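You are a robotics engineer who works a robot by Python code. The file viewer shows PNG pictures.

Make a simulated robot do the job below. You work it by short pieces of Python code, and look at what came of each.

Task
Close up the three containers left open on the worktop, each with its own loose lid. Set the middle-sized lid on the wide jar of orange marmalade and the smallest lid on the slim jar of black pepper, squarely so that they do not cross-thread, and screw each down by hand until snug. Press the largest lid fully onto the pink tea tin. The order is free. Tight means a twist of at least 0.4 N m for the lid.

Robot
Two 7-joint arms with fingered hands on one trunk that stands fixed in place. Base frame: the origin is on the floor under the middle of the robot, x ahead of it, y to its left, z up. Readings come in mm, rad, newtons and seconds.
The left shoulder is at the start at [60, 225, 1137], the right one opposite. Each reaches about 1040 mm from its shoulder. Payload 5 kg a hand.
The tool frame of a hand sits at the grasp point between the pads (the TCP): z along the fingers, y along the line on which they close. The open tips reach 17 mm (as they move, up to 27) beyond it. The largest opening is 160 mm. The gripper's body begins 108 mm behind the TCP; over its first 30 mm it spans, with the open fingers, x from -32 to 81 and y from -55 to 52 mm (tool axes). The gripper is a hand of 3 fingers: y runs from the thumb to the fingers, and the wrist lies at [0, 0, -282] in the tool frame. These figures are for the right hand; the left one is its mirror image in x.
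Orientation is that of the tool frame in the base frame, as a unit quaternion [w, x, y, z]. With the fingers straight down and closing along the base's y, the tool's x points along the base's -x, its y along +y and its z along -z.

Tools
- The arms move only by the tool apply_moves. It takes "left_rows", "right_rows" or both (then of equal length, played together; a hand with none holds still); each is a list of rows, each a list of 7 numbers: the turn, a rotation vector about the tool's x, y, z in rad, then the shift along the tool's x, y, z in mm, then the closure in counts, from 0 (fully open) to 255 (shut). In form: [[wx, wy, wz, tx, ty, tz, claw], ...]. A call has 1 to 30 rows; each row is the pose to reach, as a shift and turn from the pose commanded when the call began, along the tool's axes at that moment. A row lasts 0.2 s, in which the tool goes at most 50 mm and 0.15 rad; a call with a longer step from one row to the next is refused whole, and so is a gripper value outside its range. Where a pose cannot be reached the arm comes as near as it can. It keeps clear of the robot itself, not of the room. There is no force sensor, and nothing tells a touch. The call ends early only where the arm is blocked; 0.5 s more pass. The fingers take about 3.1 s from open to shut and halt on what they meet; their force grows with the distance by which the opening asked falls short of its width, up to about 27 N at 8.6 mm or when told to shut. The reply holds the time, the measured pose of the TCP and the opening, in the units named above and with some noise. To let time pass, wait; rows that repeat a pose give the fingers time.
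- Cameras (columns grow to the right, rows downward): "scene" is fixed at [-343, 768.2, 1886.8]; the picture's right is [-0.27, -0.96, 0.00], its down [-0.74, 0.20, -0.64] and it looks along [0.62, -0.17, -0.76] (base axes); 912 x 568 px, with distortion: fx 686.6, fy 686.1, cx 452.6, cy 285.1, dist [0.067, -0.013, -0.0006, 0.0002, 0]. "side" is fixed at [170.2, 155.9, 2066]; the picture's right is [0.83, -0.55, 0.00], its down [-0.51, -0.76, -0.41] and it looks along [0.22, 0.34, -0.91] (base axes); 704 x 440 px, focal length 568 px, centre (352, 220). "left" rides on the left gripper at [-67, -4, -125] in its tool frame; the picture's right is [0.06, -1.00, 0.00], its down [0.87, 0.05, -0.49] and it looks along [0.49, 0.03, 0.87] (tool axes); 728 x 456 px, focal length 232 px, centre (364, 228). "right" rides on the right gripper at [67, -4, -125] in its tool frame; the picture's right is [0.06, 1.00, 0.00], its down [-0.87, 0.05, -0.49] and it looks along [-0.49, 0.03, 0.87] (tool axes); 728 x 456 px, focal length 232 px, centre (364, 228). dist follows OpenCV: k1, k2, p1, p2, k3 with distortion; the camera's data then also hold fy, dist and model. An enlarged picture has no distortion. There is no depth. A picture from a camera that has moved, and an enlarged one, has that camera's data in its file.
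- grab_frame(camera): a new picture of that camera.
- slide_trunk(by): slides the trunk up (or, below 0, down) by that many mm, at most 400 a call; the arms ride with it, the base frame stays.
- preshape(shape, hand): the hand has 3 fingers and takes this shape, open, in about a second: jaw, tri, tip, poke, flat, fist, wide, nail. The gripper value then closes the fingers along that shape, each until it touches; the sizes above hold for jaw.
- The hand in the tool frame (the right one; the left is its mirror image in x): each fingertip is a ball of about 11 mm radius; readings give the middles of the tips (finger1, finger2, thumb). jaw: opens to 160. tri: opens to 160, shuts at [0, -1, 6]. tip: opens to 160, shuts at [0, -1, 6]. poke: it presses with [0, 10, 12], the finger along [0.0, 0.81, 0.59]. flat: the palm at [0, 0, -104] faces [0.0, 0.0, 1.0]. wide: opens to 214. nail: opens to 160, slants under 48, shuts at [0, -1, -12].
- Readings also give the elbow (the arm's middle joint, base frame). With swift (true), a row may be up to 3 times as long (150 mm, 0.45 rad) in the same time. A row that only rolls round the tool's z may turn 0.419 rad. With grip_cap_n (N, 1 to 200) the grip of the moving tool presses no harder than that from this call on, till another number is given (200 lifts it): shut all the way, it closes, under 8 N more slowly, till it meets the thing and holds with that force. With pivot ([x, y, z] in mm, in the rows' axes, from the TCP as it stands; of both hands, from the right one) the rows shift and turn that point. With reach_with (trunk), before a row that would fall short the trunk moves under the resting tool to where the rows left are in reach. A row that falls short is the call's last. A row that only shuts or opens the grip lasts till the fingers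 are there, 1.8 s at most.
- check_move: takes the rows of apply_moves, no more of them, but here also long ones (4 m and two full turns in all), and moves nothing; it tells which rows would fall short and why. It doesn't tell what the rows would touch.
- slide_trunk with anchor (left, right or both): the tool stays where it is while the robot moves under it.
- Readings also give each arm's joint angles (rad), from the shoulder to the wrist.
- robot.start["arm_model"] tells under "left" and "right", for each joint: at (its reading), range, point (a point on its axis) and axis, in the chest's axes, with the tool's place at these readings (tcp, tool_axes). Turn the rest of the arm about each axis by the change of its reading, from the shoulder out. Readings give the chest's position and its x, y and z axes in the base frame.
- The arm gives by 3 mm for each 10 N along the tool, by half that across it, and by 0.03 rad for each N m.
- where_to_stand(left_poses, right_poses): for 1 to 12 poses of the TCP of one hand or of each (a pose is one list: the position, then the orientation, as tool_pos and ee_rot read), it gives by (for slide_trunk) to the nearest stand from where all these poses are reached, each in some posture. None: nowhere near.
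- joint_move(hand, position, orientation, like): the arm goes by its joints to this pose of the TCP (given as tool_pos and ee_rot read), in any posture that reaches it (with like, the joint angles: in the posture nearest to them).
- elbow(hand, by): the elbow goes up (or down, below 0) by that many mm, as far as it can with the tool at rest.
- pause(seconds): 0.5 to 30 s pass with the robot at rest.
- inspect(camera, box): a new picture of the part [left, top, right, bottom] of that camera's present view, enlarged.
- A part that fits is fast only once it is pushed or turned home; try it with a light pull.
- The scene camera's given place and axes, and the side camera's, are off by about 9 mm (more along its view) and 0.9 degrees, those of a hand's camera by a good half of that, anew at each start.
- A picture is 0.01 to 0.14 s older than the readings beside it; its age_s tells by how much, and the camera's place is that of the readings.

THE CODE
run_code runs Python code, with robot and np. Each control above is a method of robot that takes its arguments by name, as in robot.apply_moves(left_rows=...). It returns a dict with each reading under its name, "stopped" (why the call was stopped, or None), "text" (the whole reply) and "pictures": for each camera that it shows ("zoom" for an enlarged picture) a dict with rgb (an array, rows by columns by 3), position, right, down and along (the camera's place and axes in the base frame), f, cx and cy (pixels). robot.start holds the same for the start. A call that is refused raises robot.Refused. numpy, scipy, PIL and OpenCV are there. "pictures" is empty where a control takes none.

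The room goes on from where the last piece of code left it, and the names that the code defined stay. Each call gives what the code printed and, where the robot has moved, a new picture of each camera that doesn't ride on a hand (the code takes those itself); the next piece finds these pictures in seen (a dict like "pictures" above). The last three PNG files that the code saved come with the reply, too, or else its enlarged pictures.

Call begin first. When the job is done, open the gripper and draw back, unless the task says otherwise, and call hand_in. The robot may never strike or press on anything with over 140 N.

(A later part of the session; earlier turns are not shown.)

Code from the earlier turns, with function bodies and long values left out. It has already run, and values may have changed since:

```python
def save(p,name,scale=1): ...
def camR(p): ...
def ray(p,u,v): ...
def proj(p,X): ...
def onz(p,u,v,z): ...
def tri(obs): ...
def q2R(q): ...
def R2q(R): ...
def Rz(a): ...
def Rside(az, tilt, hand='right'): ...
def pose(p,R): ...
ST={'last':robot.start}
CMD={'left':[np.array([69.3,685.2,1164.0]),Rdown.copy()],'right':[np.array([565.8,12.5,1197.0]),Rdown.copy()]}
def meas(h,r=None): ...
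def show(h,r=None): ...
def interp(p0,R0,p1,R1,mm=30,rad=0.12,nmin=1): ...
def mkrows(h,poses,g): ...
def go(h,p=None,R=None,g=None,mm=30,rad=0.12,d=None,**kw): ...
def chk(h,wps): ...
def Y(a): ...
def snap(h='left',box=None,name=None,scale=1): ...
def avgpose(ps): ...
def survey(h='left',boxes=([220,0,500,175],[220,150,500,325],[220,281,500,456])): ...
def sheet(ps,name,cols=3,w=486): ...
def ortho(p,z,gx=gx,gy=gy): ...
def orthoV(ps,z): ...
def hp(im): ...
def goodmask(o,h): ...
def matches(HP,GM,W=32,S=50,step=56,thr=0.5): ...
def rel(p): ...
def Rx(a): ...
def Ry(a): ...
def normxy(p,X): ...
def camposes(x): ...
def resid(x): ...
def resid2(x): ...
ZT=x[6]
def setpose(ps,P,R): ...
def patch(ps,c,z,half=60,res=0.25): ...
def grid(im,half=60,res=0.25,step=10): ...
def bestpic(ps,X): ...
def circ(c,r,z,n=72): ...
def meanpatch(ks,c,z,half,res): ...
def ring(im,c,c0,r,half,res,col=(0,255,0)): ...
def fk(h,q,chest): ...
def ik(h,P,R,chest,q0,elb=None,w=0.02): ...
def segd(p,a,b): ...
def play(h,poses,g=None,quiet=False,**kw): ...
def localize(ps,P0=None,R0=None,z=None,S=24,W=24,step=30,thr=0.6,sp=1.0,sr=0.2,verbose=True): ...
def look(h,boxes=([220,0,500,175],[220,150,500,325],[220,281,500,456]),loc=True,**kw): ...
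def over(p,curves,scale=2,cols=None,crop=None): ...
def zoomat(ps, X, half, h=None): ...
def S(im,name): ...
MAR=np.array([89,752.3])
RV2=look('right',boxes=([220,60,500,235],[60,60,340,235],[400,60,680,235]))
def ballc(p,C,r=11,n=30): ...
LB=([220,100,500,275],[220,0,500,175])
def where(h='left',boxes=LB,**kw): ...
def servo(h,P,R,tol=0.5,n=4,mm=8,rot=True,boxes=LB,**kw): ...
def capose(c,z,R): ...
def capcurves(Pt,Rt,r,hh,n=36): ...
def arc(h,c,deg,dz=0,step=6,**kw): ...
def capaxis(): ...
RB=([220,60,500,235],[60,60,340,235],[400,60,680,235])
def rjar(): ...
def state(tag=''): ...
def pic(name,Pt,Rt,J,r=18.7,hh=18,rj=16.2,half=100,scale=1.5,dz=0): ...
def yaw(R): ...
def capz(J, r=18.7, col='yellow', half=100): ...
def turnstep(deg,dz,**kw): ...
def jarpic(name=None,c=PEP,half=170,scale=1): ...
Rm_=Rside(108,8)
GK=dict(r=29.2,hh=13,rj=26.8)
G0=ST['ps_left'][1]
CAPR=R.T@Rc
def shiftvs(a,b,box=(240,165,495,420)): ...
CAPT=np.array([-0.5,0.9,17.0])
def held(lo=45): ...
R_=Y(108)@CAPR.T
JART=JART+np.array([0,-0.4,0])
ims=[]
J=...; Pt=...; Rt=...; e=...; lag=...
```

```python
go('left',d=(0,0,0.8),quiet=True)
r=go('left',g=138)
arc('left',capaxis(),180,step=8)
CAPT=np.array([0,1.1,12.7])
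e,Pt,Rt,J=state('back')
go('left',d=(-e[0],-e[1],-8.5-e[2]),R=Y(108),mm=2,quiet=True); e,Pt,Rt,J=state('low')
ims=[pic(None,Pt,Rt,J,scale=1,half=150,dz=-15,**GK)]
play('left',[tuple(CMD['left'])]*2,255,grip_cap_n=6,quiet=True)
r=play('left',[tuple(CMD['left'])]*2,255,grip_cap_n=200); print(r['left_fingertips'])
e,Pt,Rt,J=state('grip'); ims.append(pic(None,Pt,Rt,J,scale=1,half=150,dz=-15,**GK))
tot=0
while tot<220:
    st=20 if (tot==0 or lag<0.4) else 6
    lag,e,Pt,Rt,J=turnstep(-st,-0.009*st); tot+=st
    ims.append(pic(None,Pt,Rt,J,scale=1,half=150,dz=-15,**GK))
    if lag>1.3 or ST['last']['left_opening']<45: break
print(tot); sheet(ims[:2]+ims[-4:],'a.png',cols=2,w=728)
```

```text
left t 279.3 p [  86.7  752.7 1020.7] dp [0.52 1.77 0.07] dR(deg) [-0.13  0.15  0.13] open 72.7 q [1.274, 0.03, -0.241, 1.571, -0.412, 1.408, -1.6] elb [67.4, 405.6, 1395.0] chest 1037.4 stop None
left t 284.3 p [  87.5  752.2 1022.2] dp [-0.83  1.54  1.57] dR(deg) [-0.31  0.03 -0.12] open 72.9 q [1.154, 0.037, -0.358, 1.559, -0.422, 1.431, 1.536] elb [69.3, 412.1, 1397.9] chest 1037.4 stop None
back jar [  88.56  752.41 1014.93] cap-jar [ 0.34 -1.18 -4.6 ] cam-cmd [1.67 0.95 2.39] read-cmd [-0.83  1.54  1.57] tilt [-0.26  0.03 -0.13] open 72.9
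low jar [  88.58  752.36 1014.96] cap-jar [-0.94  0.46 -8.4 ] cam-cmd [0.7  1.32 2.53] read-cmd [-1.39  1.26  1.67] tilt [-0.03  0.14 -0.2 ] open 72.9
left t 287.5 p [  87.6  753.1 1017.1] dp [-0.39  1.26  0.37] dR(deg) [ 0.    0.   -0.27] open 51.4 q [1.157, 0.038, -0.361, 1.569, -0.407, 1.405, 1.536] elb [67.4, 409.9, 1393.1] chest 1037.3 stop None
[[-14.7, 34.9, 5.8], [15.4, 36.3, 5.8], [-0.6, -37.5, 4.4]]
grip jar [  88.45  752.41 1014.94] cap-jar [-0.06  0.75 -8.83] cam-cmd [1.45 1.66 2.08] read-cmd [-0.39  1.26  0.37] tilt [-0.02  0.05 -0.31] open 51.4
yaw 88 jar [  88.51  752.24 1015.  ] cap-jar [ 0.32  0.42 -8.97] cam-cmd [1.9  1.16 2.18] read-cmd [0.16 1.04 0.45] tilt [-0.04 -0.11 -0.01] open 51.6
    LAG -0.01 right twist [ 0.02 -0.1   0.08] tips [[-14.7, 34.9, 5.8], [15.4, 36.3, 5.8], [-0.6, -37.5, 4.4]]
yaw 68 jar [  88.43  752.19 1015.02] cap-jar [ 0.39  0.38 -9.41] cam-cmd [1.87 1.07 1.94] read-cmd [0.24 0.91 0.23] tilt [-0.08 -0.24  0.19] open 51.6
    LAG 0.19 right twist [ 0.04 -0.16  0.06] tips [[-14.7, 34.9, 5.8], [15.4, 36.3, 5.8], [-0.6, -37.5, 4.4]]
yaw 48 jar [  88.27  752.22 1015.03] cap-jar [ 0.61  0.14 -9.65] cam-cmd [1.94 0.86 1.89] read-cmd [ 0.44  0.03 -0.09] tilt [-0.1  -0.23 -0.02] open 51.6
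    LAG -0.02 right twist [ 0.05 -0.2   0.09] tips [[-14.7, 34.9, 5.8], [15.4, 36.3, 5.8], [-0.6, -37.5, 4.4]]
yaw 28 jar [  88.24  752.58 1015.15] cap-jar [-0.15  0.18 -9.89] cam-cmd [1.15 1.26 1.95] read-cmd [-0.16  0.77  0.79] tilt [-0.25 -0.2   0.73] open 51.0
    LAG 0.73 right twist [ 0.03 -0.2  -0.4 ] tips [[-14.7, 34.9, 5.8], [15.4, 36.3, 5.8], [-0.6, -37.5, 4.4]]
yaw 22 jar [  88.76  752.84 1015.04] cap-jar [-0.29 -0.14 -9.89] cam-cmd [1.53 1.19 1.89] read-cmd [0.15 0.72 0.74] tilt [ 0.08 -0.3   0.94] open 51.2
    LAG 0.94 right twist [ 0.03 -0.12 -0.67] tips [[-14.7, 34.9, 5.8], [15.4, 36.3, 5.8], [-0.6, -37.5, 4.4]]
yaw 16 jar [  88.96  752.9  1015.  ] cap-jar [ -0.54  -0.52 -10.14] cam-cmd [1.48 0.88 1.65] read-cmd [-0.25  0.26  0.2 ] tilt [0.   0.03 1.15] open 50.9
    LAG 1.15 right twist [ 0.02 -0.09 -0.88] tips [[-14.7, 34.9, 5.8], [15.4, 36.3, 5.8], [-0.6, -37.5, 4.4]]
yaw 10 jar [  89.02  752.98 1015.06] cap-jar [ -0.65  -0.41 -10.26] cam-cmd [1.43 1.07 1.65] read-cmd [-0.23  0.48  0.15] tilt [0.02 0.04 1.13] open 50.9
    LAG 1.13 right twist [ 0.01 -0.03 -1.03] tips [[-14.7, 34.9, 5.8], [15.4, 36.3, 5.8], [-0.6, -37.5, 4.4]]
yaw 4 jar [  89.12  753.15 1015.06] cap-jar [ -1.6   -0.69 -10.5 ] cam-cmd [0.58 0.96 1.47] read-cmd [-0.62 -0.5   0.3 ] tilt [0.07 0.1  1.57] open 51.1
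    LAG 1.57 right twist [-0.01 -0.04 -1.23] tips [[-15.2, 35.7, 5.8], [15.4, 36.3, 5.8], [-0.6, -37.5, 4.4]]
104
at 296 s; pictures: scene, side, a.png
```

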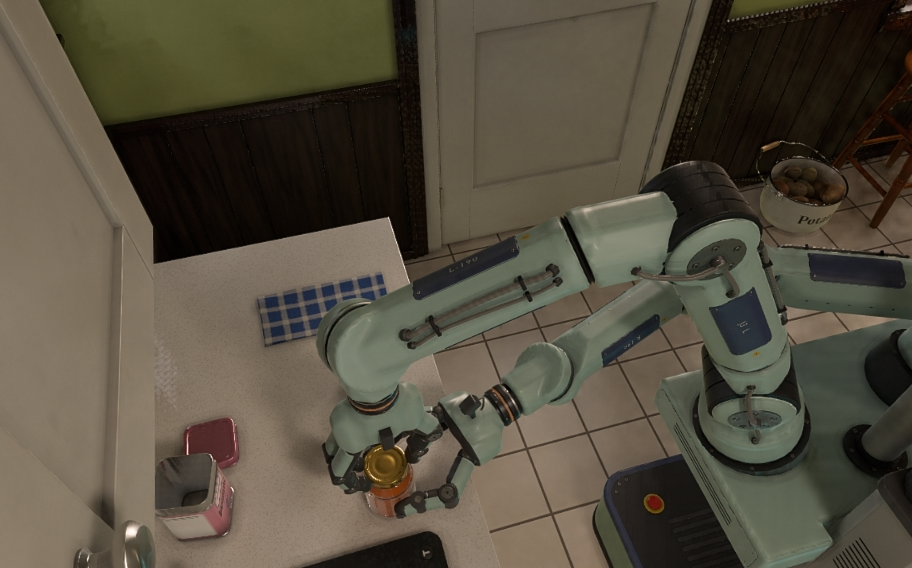

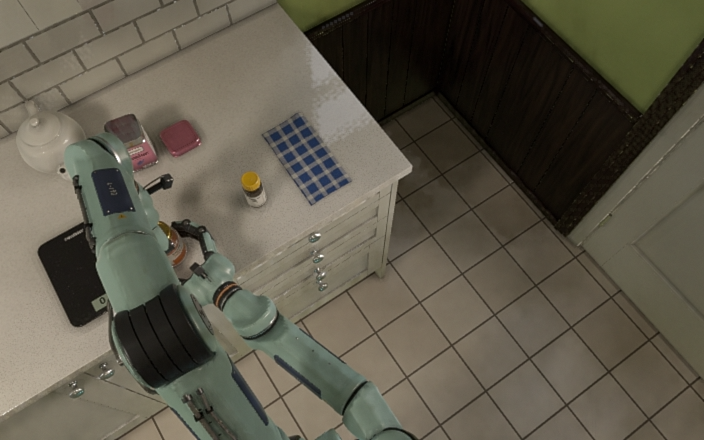

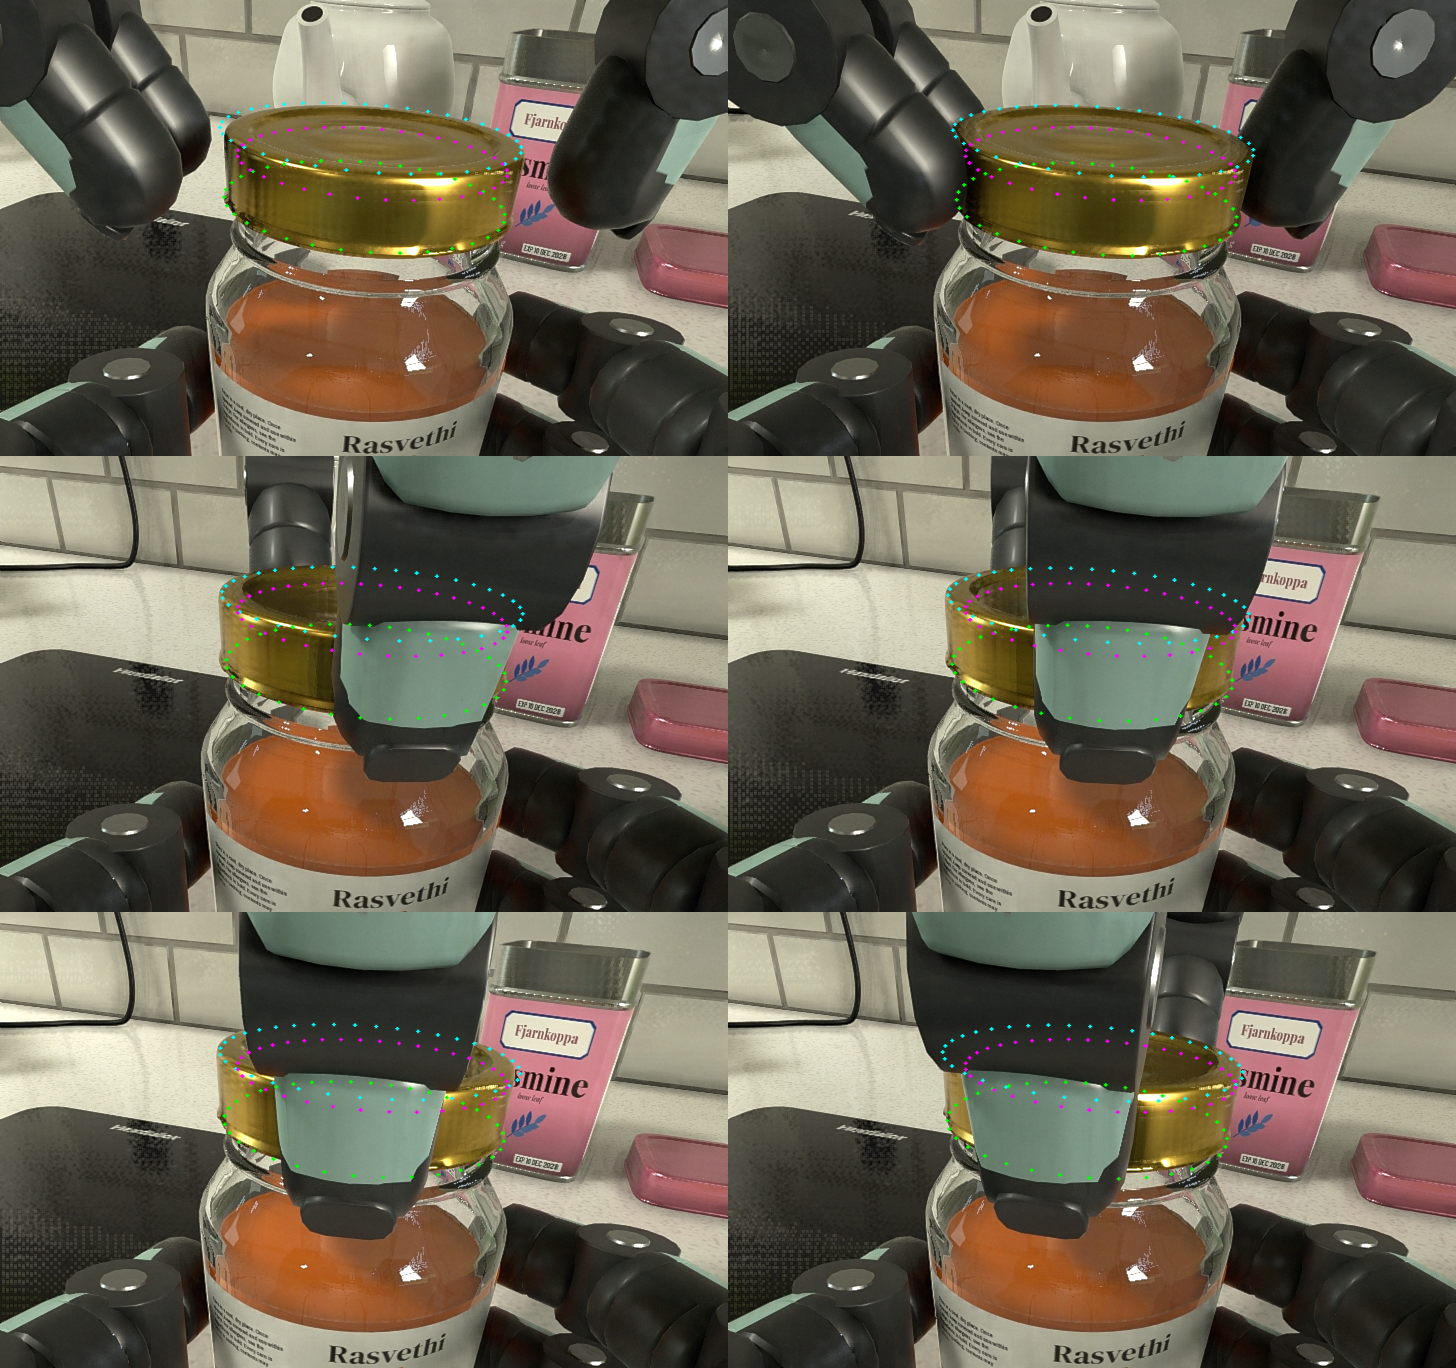

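```python
arc('left',capaxis(),2.0,step=1,quiet=True); e,Pt,Rt,J=state('eased')
play('left',[tuple(CMD['left'])]*2,255,grip_cap_n=5,quiet=True)
go('left',g=130,quiet=True); go('left',d=(0,0,55),mm=12)
play('right',[tuple(CMD['right'])]*2,255,grip_cap_n=5,quiet=True)
go('right',g=95)
where('right',RB); J=np.array([88.6,752.3,1015])
p=zoomat(ST['ps_right'],[J+[0,0,-20]],150); S(over(p,[circ(J,29.2,1015-9.6,48),circ(J,29.2,1015+3.4,48),circ(J,34.5,980,48)],1.8),'a.png')
go('right',d=-70*Rm_[:,2],mm=15,quiet=True); go('right',d=-90*Rm_[:,2]+[0,0,10],mm=25)
go('right',(300,560,1010),Rside(100,8),mm=30)
RV=look('right',boxes=([220,60,500,235],[60,60,340,235],[400,60,680,235]),sp=3,sr=0.3); save(RV[0],'b.png',1.5)
```

```text
eased jar [  89.16  753.22 1015.07] cap-jar [ -1.36  -0.43 -10.35] cam-cmd [0.86 1.28 1.63] read-cmd [-0.26 -0.21  0.4 ] tilt [0.23 0.15 0.91] open 51.1
left t 300.1 p [  86.7  750.6 1071.3] dp [-0.36  0.19  0.5 ] dR(deg) [ 0.22  0.13 -0.16] open 77.7 q [1.143, -0.002, -0.354, 1.471, -0.492, 1.571, -0.29] elb [63.4, 398.0, 1402.5] chest 1037.4 stop None
right t 302.5 p [ 85.9 749.2 955.8] dp [-1.95 -0.14  0.2 ] dR(deg) [ 0.01 -0.13  0.01] open 98.6 q [-0.993, 1.843, 1.173, 0.86, 0.279, 0.024, -0.138] elb [240.0, 135.1, 1038.8] chest 1037.4 stop None
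right t 305.3 p [135.5 595.7 987.5] dp [-1.31 -2.95 -0.37] dR(deg) [ 0.06 -0.06  0.05] open 98.7 q [-0.534, 1.689, 1.178, 1.616, 0.314, -0.312, -0.068] elb [384.2, 17.4, 1059.3] chest 1037.4 stop None
right t 306.9 p [ 299.   560.4 1007.9] dp [-1.   0.4 -2.1] dR(deg) [0.1 0.1 0.4] open 98.7 q [-0.351, 1.56, 1.121, 1.585, 0.302, -0.171, -0.07] elb [423.7, -60.1, 1087.1] chest 1037.4 stop None
localize n 326 corr [-0.83  2.25  0.27 -0.03 -0.08 -0.01] medres 0.03
at 307 s; pictures: scene, side, a.png, b.png
```

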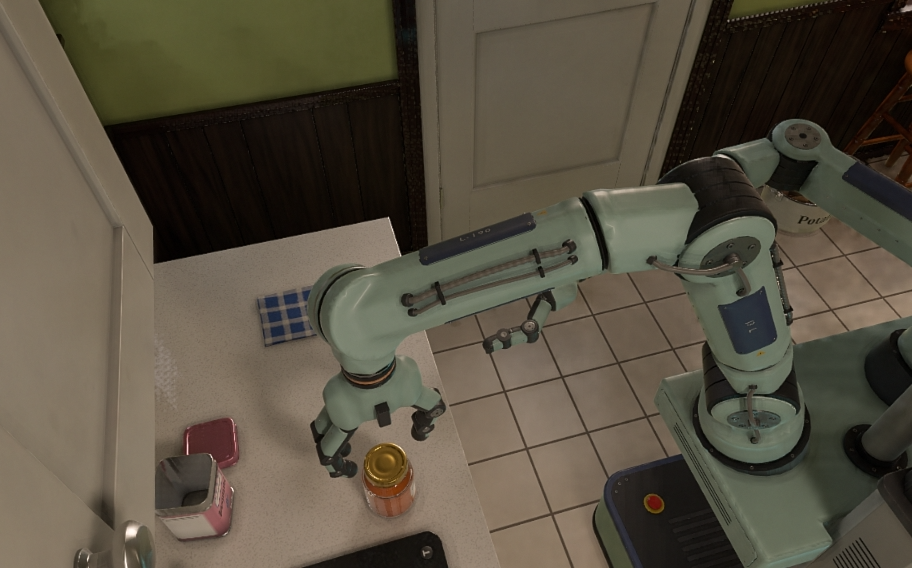

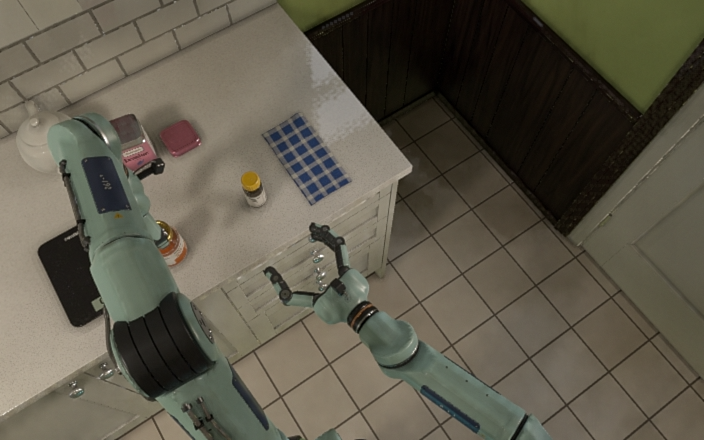

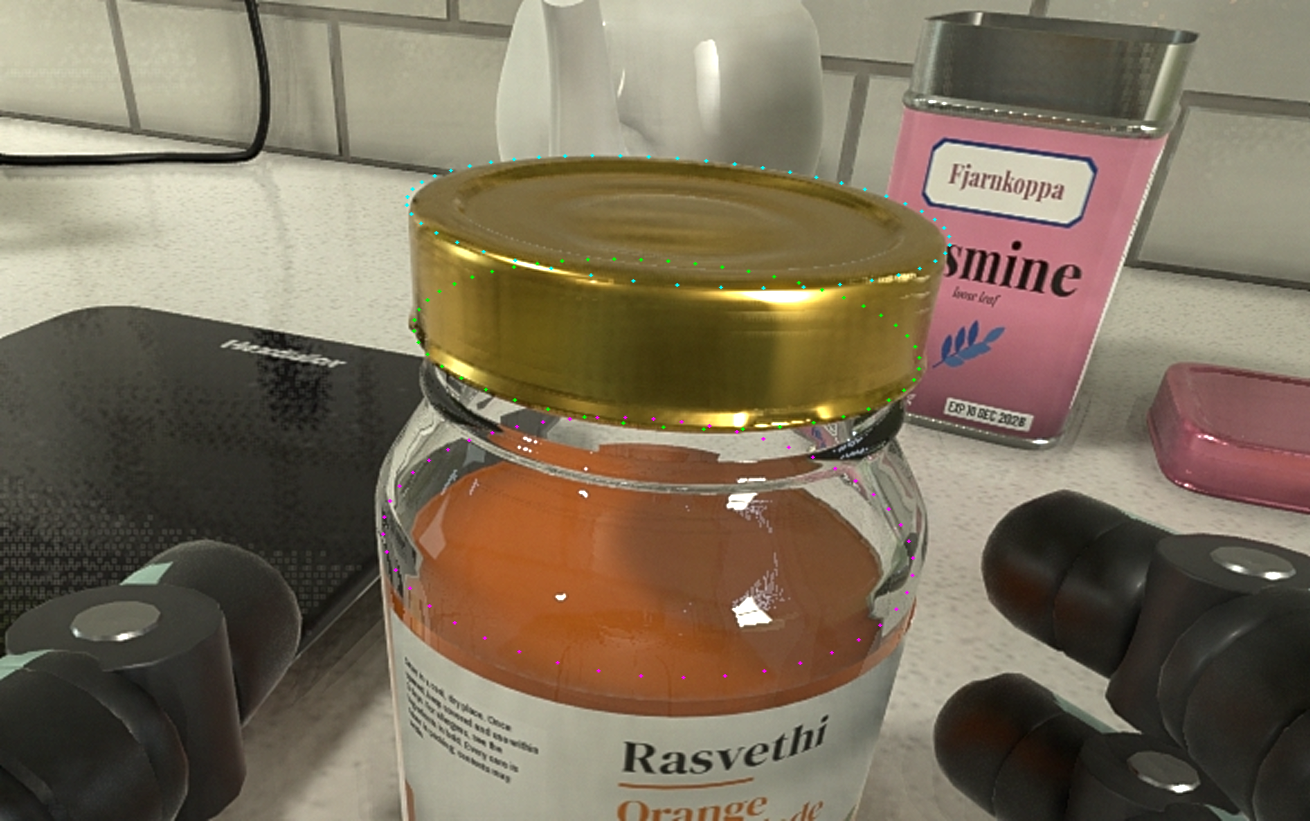

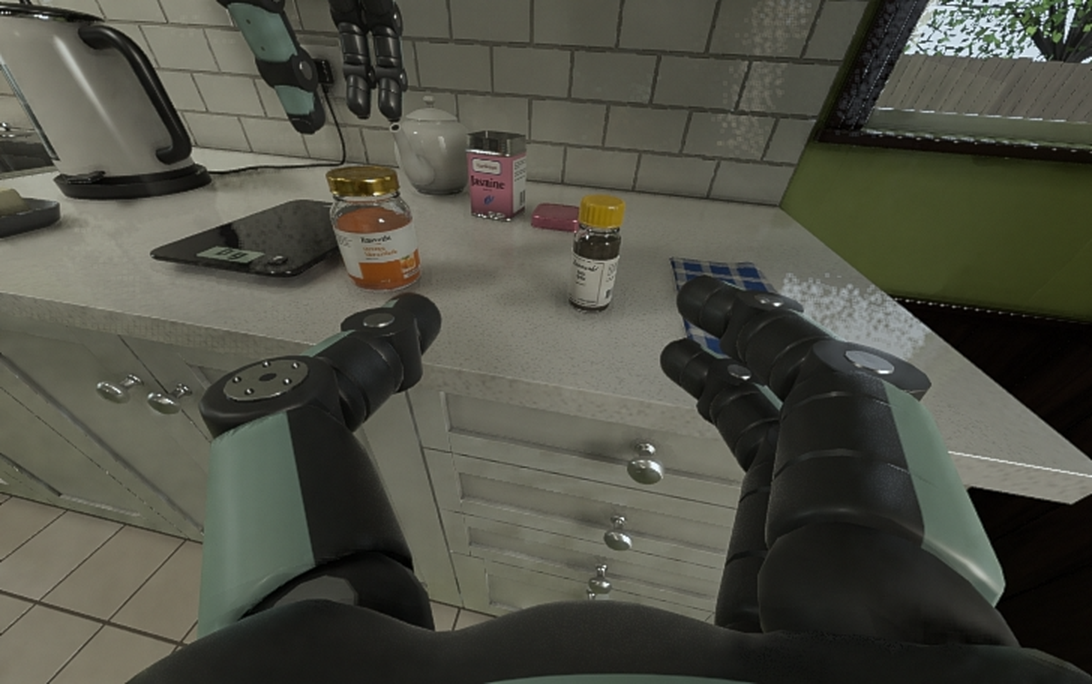

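```python
go('left',(160,790,1100),Y(90),rad=0.14,g=60)
r=robot.slide_trunk(by=130,anchor='both'); ST['last']=r; print(r['stopped'],r['chest position']); show('left'); show('right')
CMD['left']=[meas('left')[0],Y(90)]; CMD['right'][0]=meas('right')[0]
R30=Rx(30)@Y(90)
chk('left',[((160,900,1100),R30),((150,970,1090),R30),((133,1008,990),R30)])
go('left',(160,900,1100),R30,mm=20,rad=0.1)
go('left',(160,965,1090),R30,mm=20)
TB=([220,0,500,175],[220,150,500,325],[60,60,340,235],[400,60,680,235])
TV=[look('left',boxes=TB,sp=3,sr=0.3,S=30)]
save(TV[0][0],'a.png',1.5)
S(grid(patch(TV[0],(135,1008),1027,60,1/8),60,1/8),'b.png')
```

```text
left t 309.6 p [ 160.2  791.3 1097.9] dp [ 0.2  1.3 -2.1] dR(deg) [-0.08  0.08 -0.  ] open 122.3 q [1.014, 0.147, -0.391, 1.187, -0.56, 1.78, 1.197] elb [95.3, 442.4, 1376.4] chest 1037.4 stop None
None [-0.7, 0.6, 1166.2]
left t 312.1 p [ 160.2  790.8 1098.1] dp [ 0.2  0.8 -1.9] dR(deg) [-0.08  0.08 -0.16] open 122.3 q [1.1, 0.197, -0.314, 1.464, -0.382, 1.353, 1.36] elb [102.1, 458.3, 1489.1] chest 1166.2 stop None
right t 312.1 p [ 299.3  560.2 1008.5] dp [-0.7  0.2 -1.5] dR(deg) [0.06 0.01 0.  ] open 98.7 q [-0.25, 1.852, 1.129, 1.536, 0.136, -0.161, -0.216] elb [420.3, -59.6, 1088.0] chest 1166.2 stop None
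every row is in reach
left fingertips at the last pose, as now bent (base frame): [[62.0, 1025.0, 993.0], [61.0, 999.0, 978.0], [206.0, 1011.0, 987.0]]
left t 313.7 p [ 158.8  902.1 1102.6] dp [-1.2  2.1  2.6] dR(deg) [-0.16 -0.16 -0.04] open 122.3 q [1.037, 0.157, -0.361, 1.635, -0.349, 0.592, 1.749] elb [100.7, 446.5, 1500.7] chest 1166.2 stop None
left t 315.0 p [ 162.1  964.8 1091.1] dp [ 2.1 -0.2  1.1] dR(deg) [-0.16 -0.16 -0.04] open 122.3 q [1.131, 0.321, -0.33, 1.386, -0.227, 0.684, 1.595] elb [118.1, 492.5, 1460.0] chest 1166.3 stop None
localize n 243 corr [ 0.46 -2.71  0.08 -0.06  0.13  0.05] medres 0.02
at 315 s; pictures: scene, side, a.png, b.png
```

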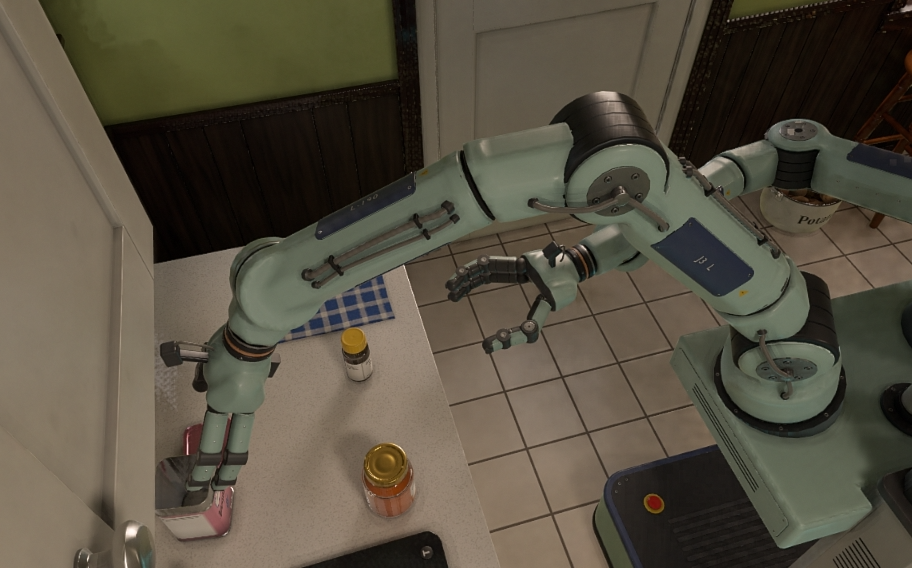

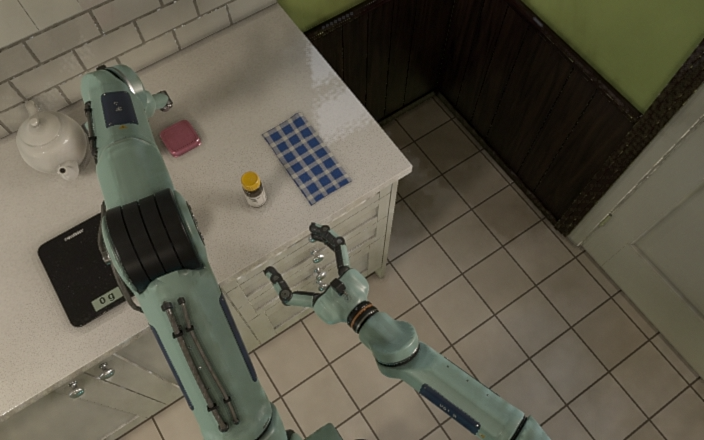

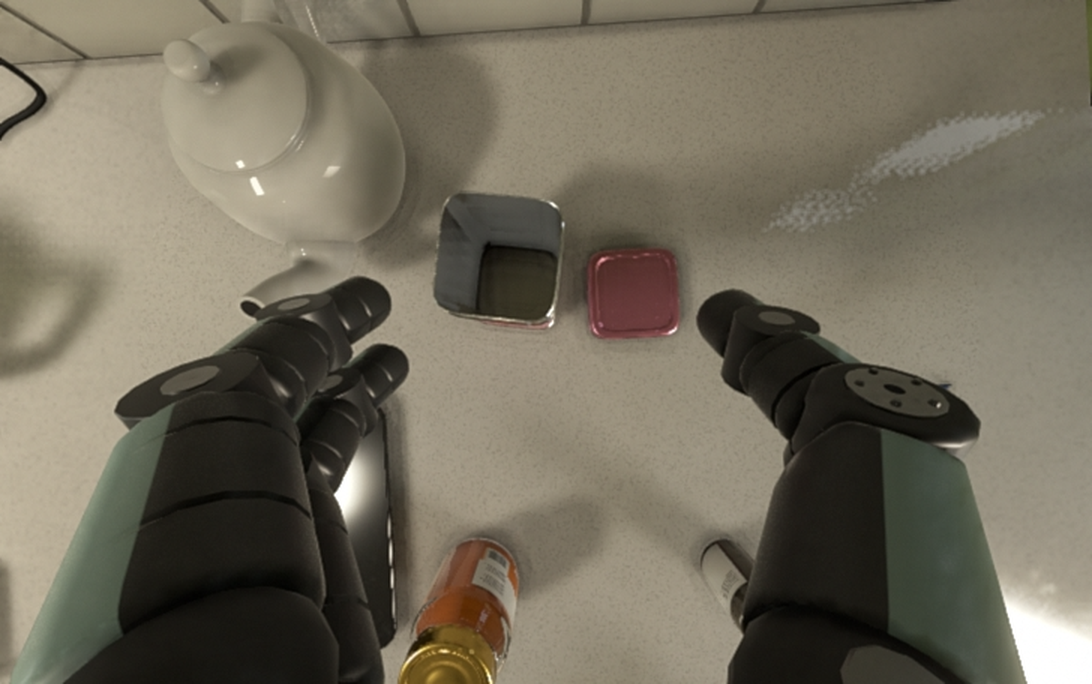

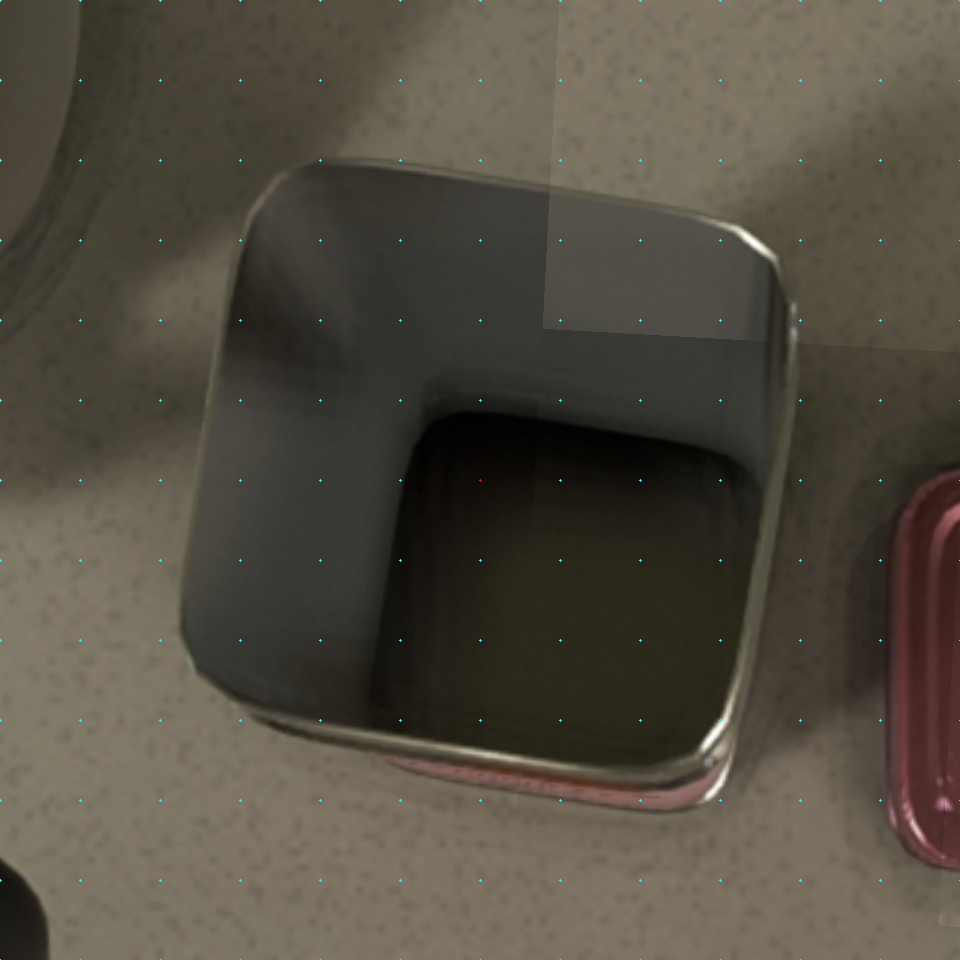

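```python
def rsq(c,w,rc,yawd,z,n=7,m=5):
    pts=[]; a=w-rc
    for k in range(4):
        q=[(w,t) for t in np.linspace(-a,a,n)]+[(a+rc*np.cos(t),a+rc*np.sin(t)) for t in np.linspace(0,np.pi/2,m)[1:-1]]
        pts+=[Rz(90*k+yawd)@np.array([x_,y_,0]) for x_,y_ in q]
    return np.array(pts)+[c[0],c[1],z]
TIN=np.array([135.4,1009.8]);TYAW=-8.5;TZ=1027;TW=35.2
LID=np.array([236,997.5]);LYAW=0;LW=37.4;LH=17.5
def tincurves(c,yw): return [rsq(c,TW,11,yw,TZ),rsq(c,TW+1,12,yw,TZ-21),rsq(c,TW+1,12,yw,ZT)]
def lidcurves(c,yw,z): return [rsq(c,LW,13,yw,z+LH),rsq(c,LW,13,yw,z)]
RV=look('right',boxes=RB,sp=3,sr=0.3)
p=zoomat(RV,[[*TIN,975]],62); S(over(p,tincurves(TIN,TYAW),2),'a.png'); PT1=p
p=zoomat(TV[0],[[*TIN,1027],[*LID,930]],110); S(over(p,tincurves(TIN,TYAW)[:1]+lidcurves(LID,LYAW,ZT),2),'b.png'); PT2=p
p=RV2[1]; S(over(p,tincurves(TIN,TYAW)+lidcurves(LID,LYAW,ZT),3)[:800,:1300],'c.png')
```

```text
localize n 319 corr [-0.3   2.24 -1.2   0.03  0.04  0.14] medres 0.03
at 315 s; pictures: a.png, b.png, c.png
```

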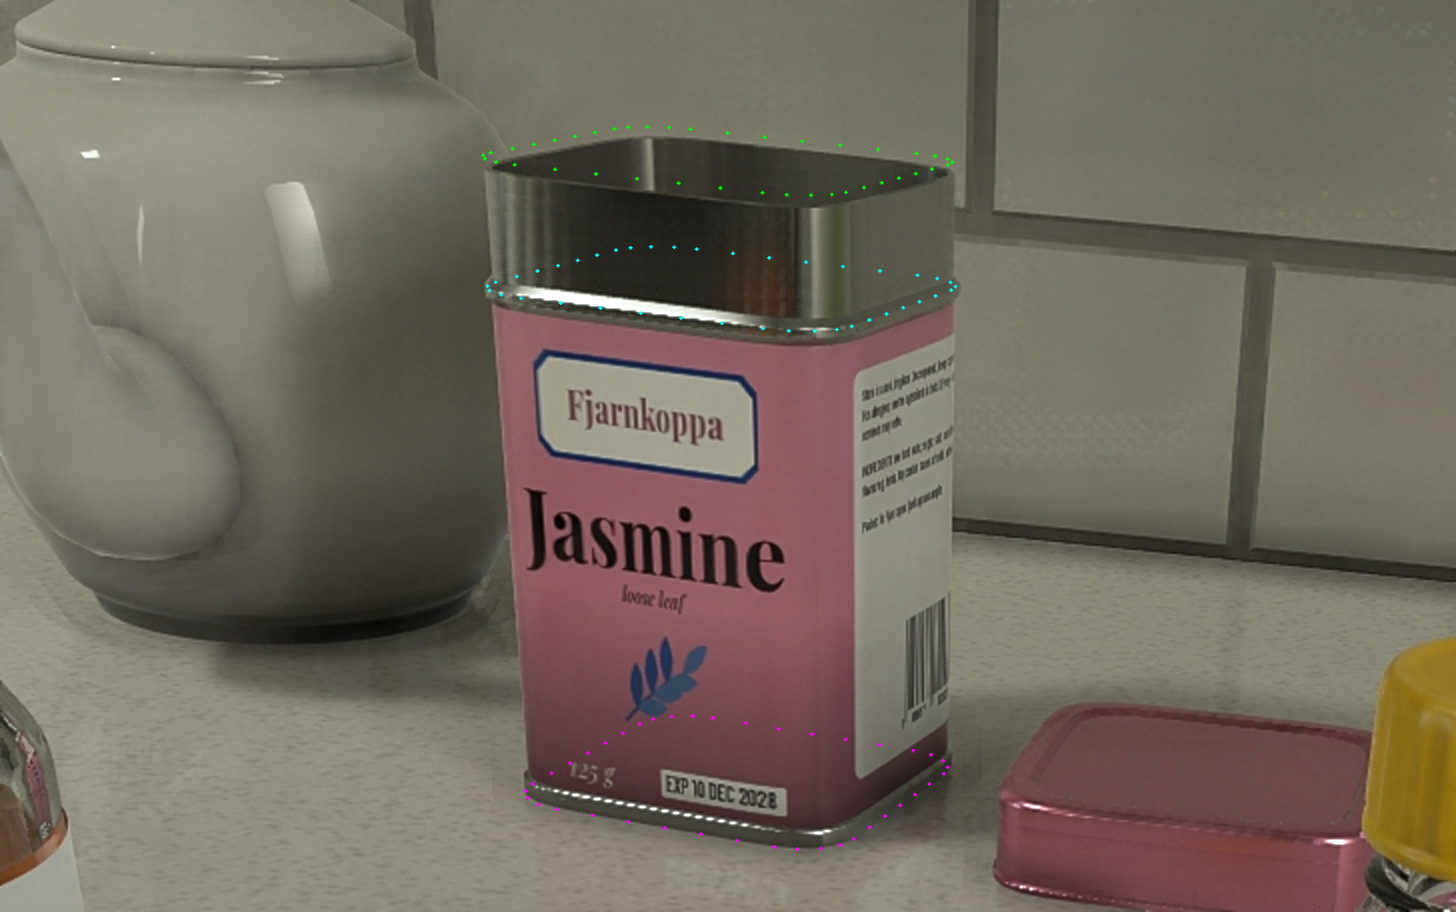

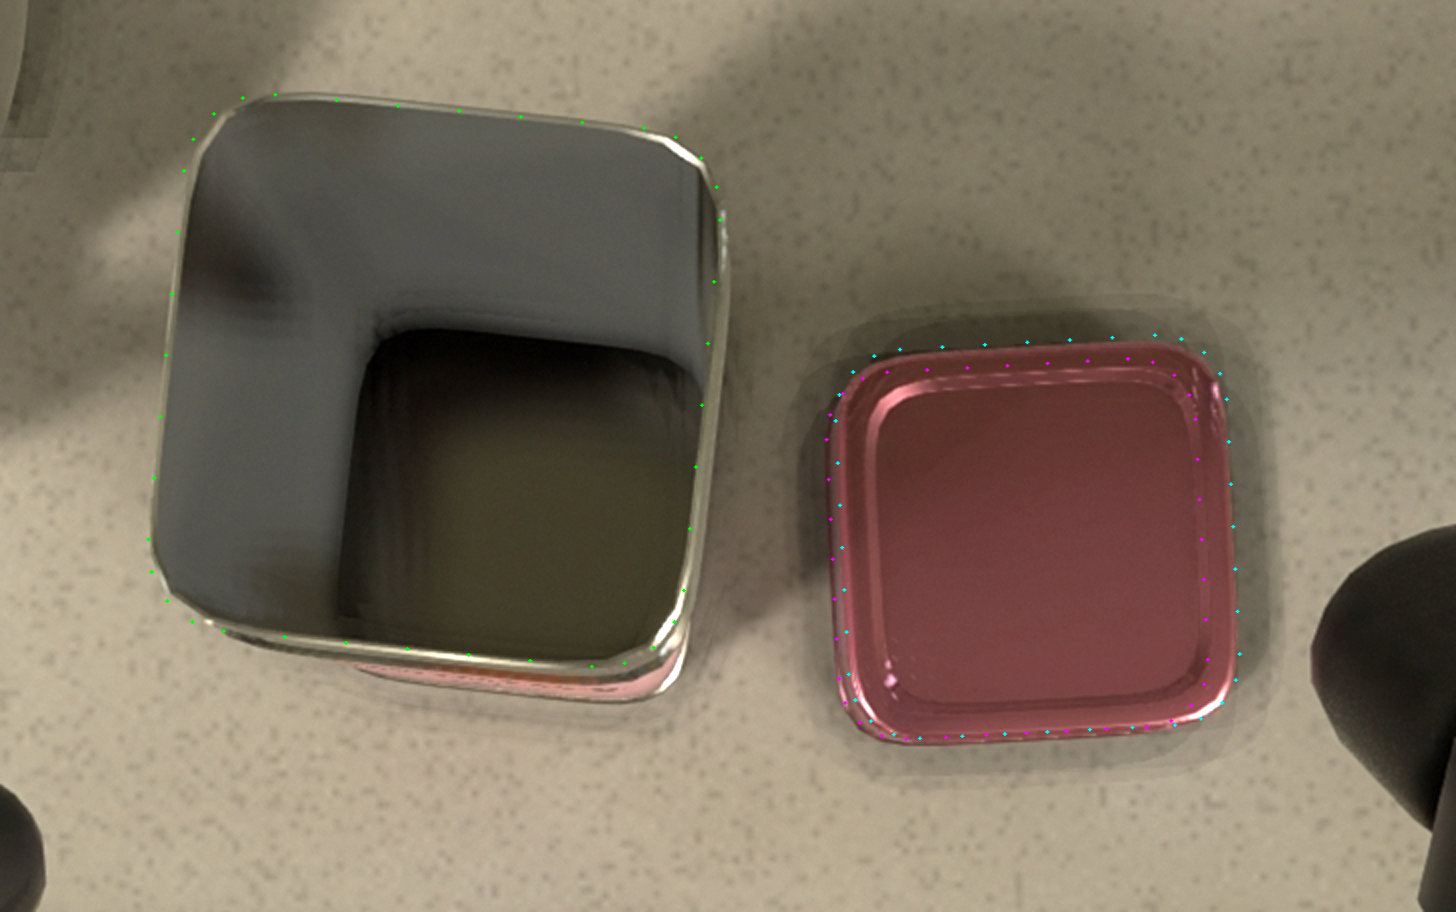

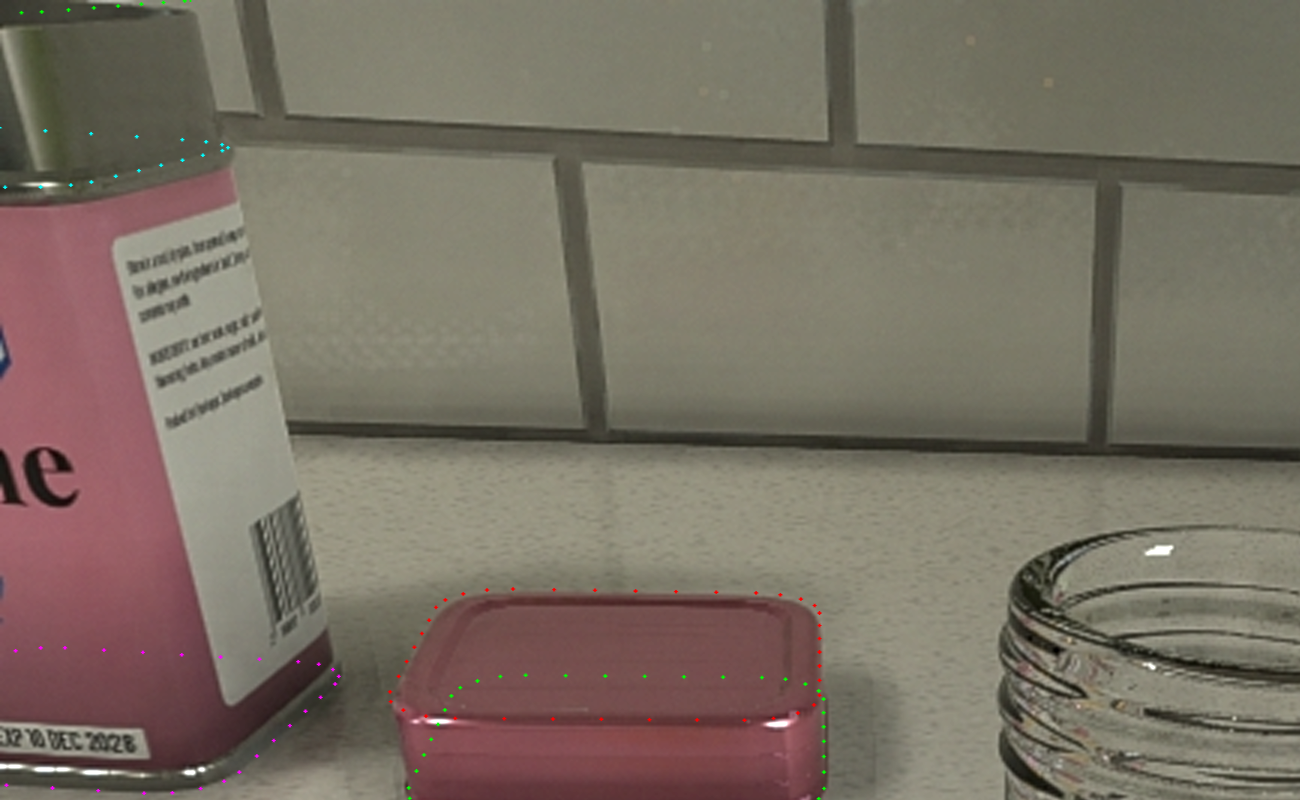

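```python
TIN=np.array([135.2,1010.3]);TZ=1025.2;TW=35.5; LID=np.array([235.8,996.8]);LYAW=-0.5;LW=37.2;LH=17
TIN0=TIN.copy();TYAW0=TYAW
go('right',(205,590,1000),Rside(92,8),g=40,mm=25)
Rt_=Rz(TYAW)@R30
Tt=np.array([*TIN,985])-5*Rt_[:,2]+0.4*Rt_[:,1]
go('left',Tt-110*Rt_[:,2],Rt_,g=92,mm=15,rad=0.08)
LB2=([220,100,500,275],[220,260,500,435],[400,0,680,175])
Pt,Rt=servo('left',Tt-80*Rt_[:,2],Rt_,tol=1.5,n=1,boxes=LB2)
go('left',d=50*Rt_[:,2],mm=10)
Pt,Rt=servo('left',Tt,Rt_,tol=1.0,n=2,boxes=LB2); show('left')
S(over(ST['ps_left'][0],tincurves(TIN,TYAW)[:1],1.5),'a.png')
where('right',RB); p=zoomat(ST['ps_right'],[[*TIN,1000]],110); save(p,'b.png',1.5)
```

```text
right t 316.3 p [ 203.8  590.  1000.2] dp [-1.2  0.   0.2] dR(deg) [-0.26  0.03  0.07] open 133.9 q [-0.396, 1.981, 1.18, 1.646, 0.119, -0.656, 0.012] elb [380.8, -4.7, 1068.1] chest 1166.8 stop None
left t 317.5 p [ 126.9  954.  1084.6] dp [0.59 0.51 0.01] dR(deg) [ 0.09  0.14 -0.19] open 104.8 q [1.328, 0.274, -0.194, 1.471, -0.03, 0.618, 1.244] elb [87.4, 489.6, 1470.2] chest 1166.9 stop None
  servo err [  0.37  17.42 -26.44] [-0.01 -0.25  0.2 ]
  servo err [ 1.82 -0.63 -0.8 ] [ 0.3   0.3  -0.36]
left t 320.2 p [ 130.2  996.6 1015.9] dp [-0.17  0.96  1.05] dR(deg) [-0.27 -0.09  0.23] open 101.9 q [1.395, 0.459, -0.136, 1.337, 0.017, 0.564, 1.246] elb [89.6, 539.6, 1421.2] chest 1169.2 stop None
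  servo err [  3.21  14.52 -27.93] [ 0.26  0.31 -0.35]
  servo err [-0.01 -0.08 -1.67] [-0.26 -0.05  0.17]
  servo err [ 0.1  -0.01  0.88] [ 0.26 -0.15  0.13]
left t 322.1 p [ 133.6 1012.6  986.8] dp [0.03 2.51 1.55] dR(deg) [-0.32  0.06 -0.16] open 101.9 q [1.396, 0.532, -0.136, 1.278, 0.028, 0.546, 1.241] elb [97.8, 559.2, 1394.7] chest 1169.2 stop None
at 322 s; pictures: scene, side, a.png, b.png
```

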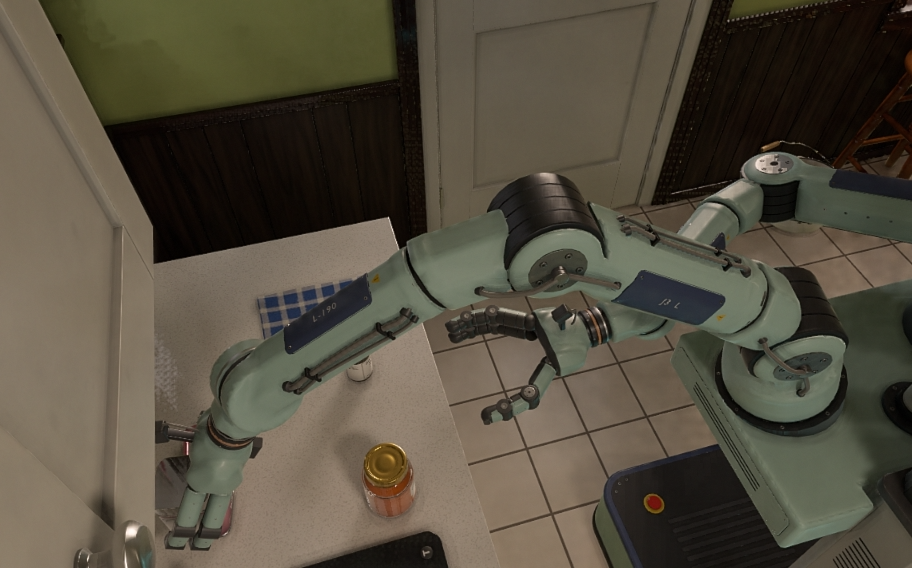

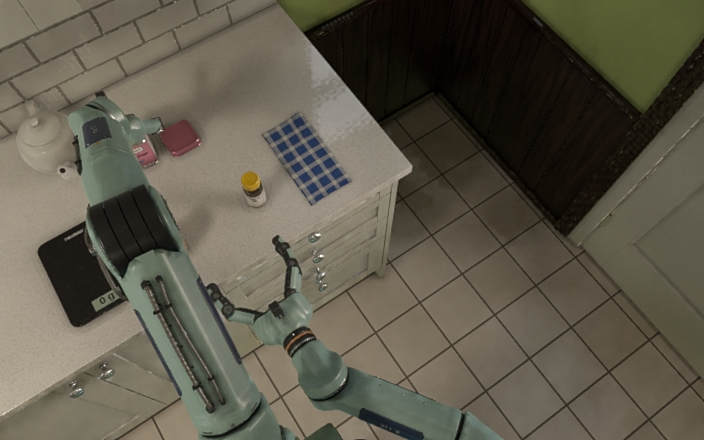

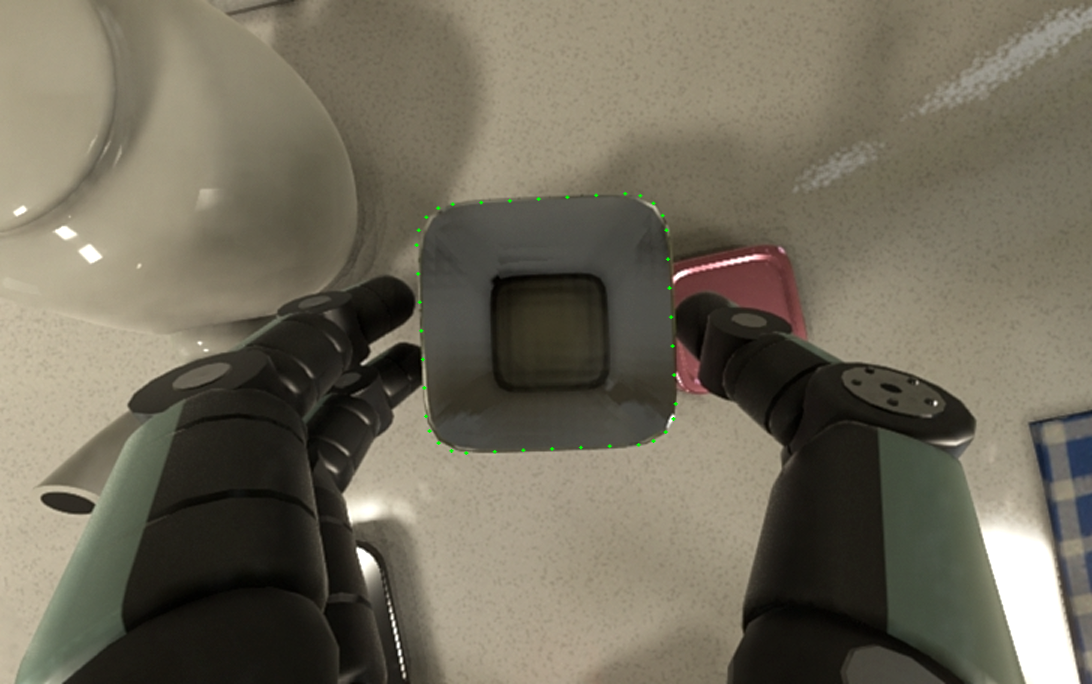

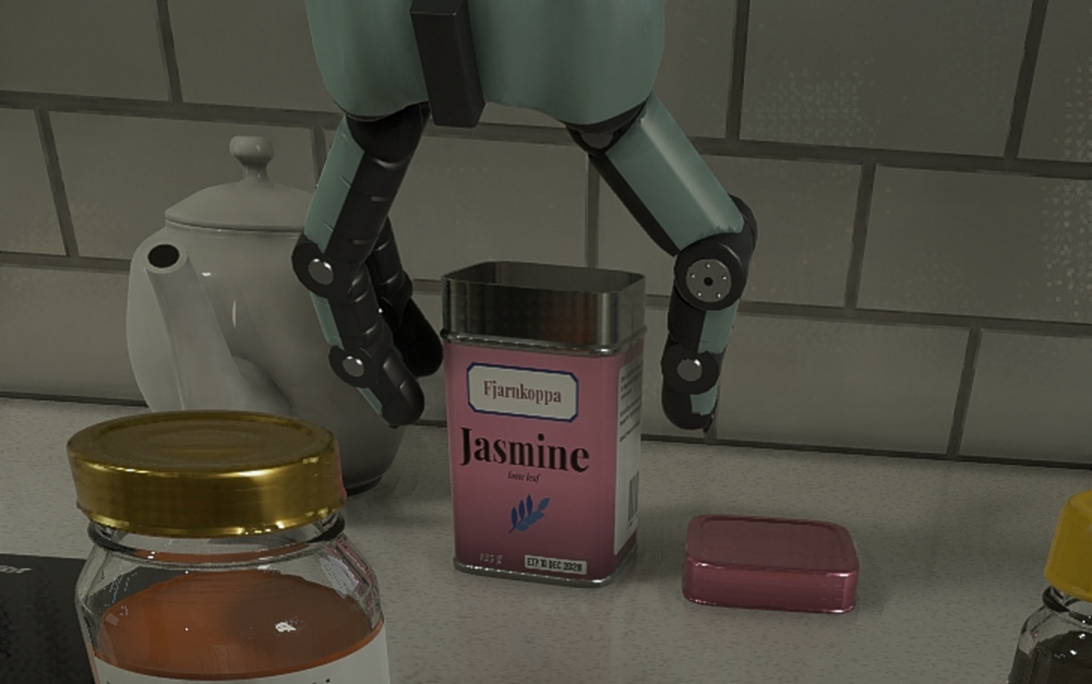

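```python
go('left',g=120,quiet=True)
r=play('left',[tuple(CMD['left'])]*2,255,grip_cap_n=4); print(r['left_fingertips'])
r=play('left',[tuple(CMD['left'])]*2,255,grip_cap_n=15); print(r['left_fingertips'])
P,R=where('left',LB2); TINP=P.copy(); TINR=R.copy(); print(P)
TINT=R.T@(tincurves(TIN,TYAW)[0]-P).T
def tinhand(name=None):
    P,R=where('left',LB2); im=over(ST['ps_left'][1],[(P[:,None]+R@TINT).T],1); print('tool',P,'open',ST['last']['left_opening']); return im
ims=[tinhand()]
go('left',d=(0,0,12),mm=3,quiet=True); ims.append(tinhand())
if ST['last']['left_opening']>60:
    go('left',d=(10,-80,0),mm=10,quiet=True)
    go('left',d=(50,-82,0),mm=10); ims.append(tinhand())
where('right',RB); p=zoomat(ST['ps_right'],[[195,848,990]],150); ims.append(p['rgb'])
sheet(ims,'a.png',cols=2,w=728)
```

```text
left t 324.6 p [ 134.  1010.3  988.1] dp [0.43 0.21 2.85] dR(deg) [-0.14  0.07 -0.24] open 70.0 q [1.396, 0.532, -0.136, 1.278, 0.028, 0.545, 1.241] elb [97.8, 559.2, 1394.7] chest 1169.2 stop None
[[-14.9, 45.3, 6.6], [15.1, 44.4, 6.5], [0.2, -48.7, 4.8]]
left t 325.2 p [ 134.1 1010.4  987.7] dp [0.53 0.31 2.45] dR(deg) [-0.24  0.02 -0.33] open 68.3 q [1.396, 0.532, -0.136, 1.278, 0.028, 0.545, 1.241] elb [97.8, 559.2, 1394.7] chest 1169.2 stop None
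[[-15.2, 44.4, 6.4], [14.8, 44.9, 6.4], [0.3, -45.4, 5.6]]
[ 134.59 1008.13  988.63]
tool [ 134.57 1008.12  988.62] open 68.3
tool [ 133.79 1007.97  999.59] open 68.3
left t 331.0 p [193.  848.4 998.2] dp [-0.57  0.31  0.95] dR(deg) [-0.14  0.07 -0.24] open 68.3 q [0.897, 0.23, -0.487, 1.906, -0.093, 0.195, 1.642] elb [122.9, 459.1, 1490.8] chest 1169.2 stop None
tool [192.79 847.24 999.68] open 68.3
at 331 s; pictures: scene, side, a.png
```

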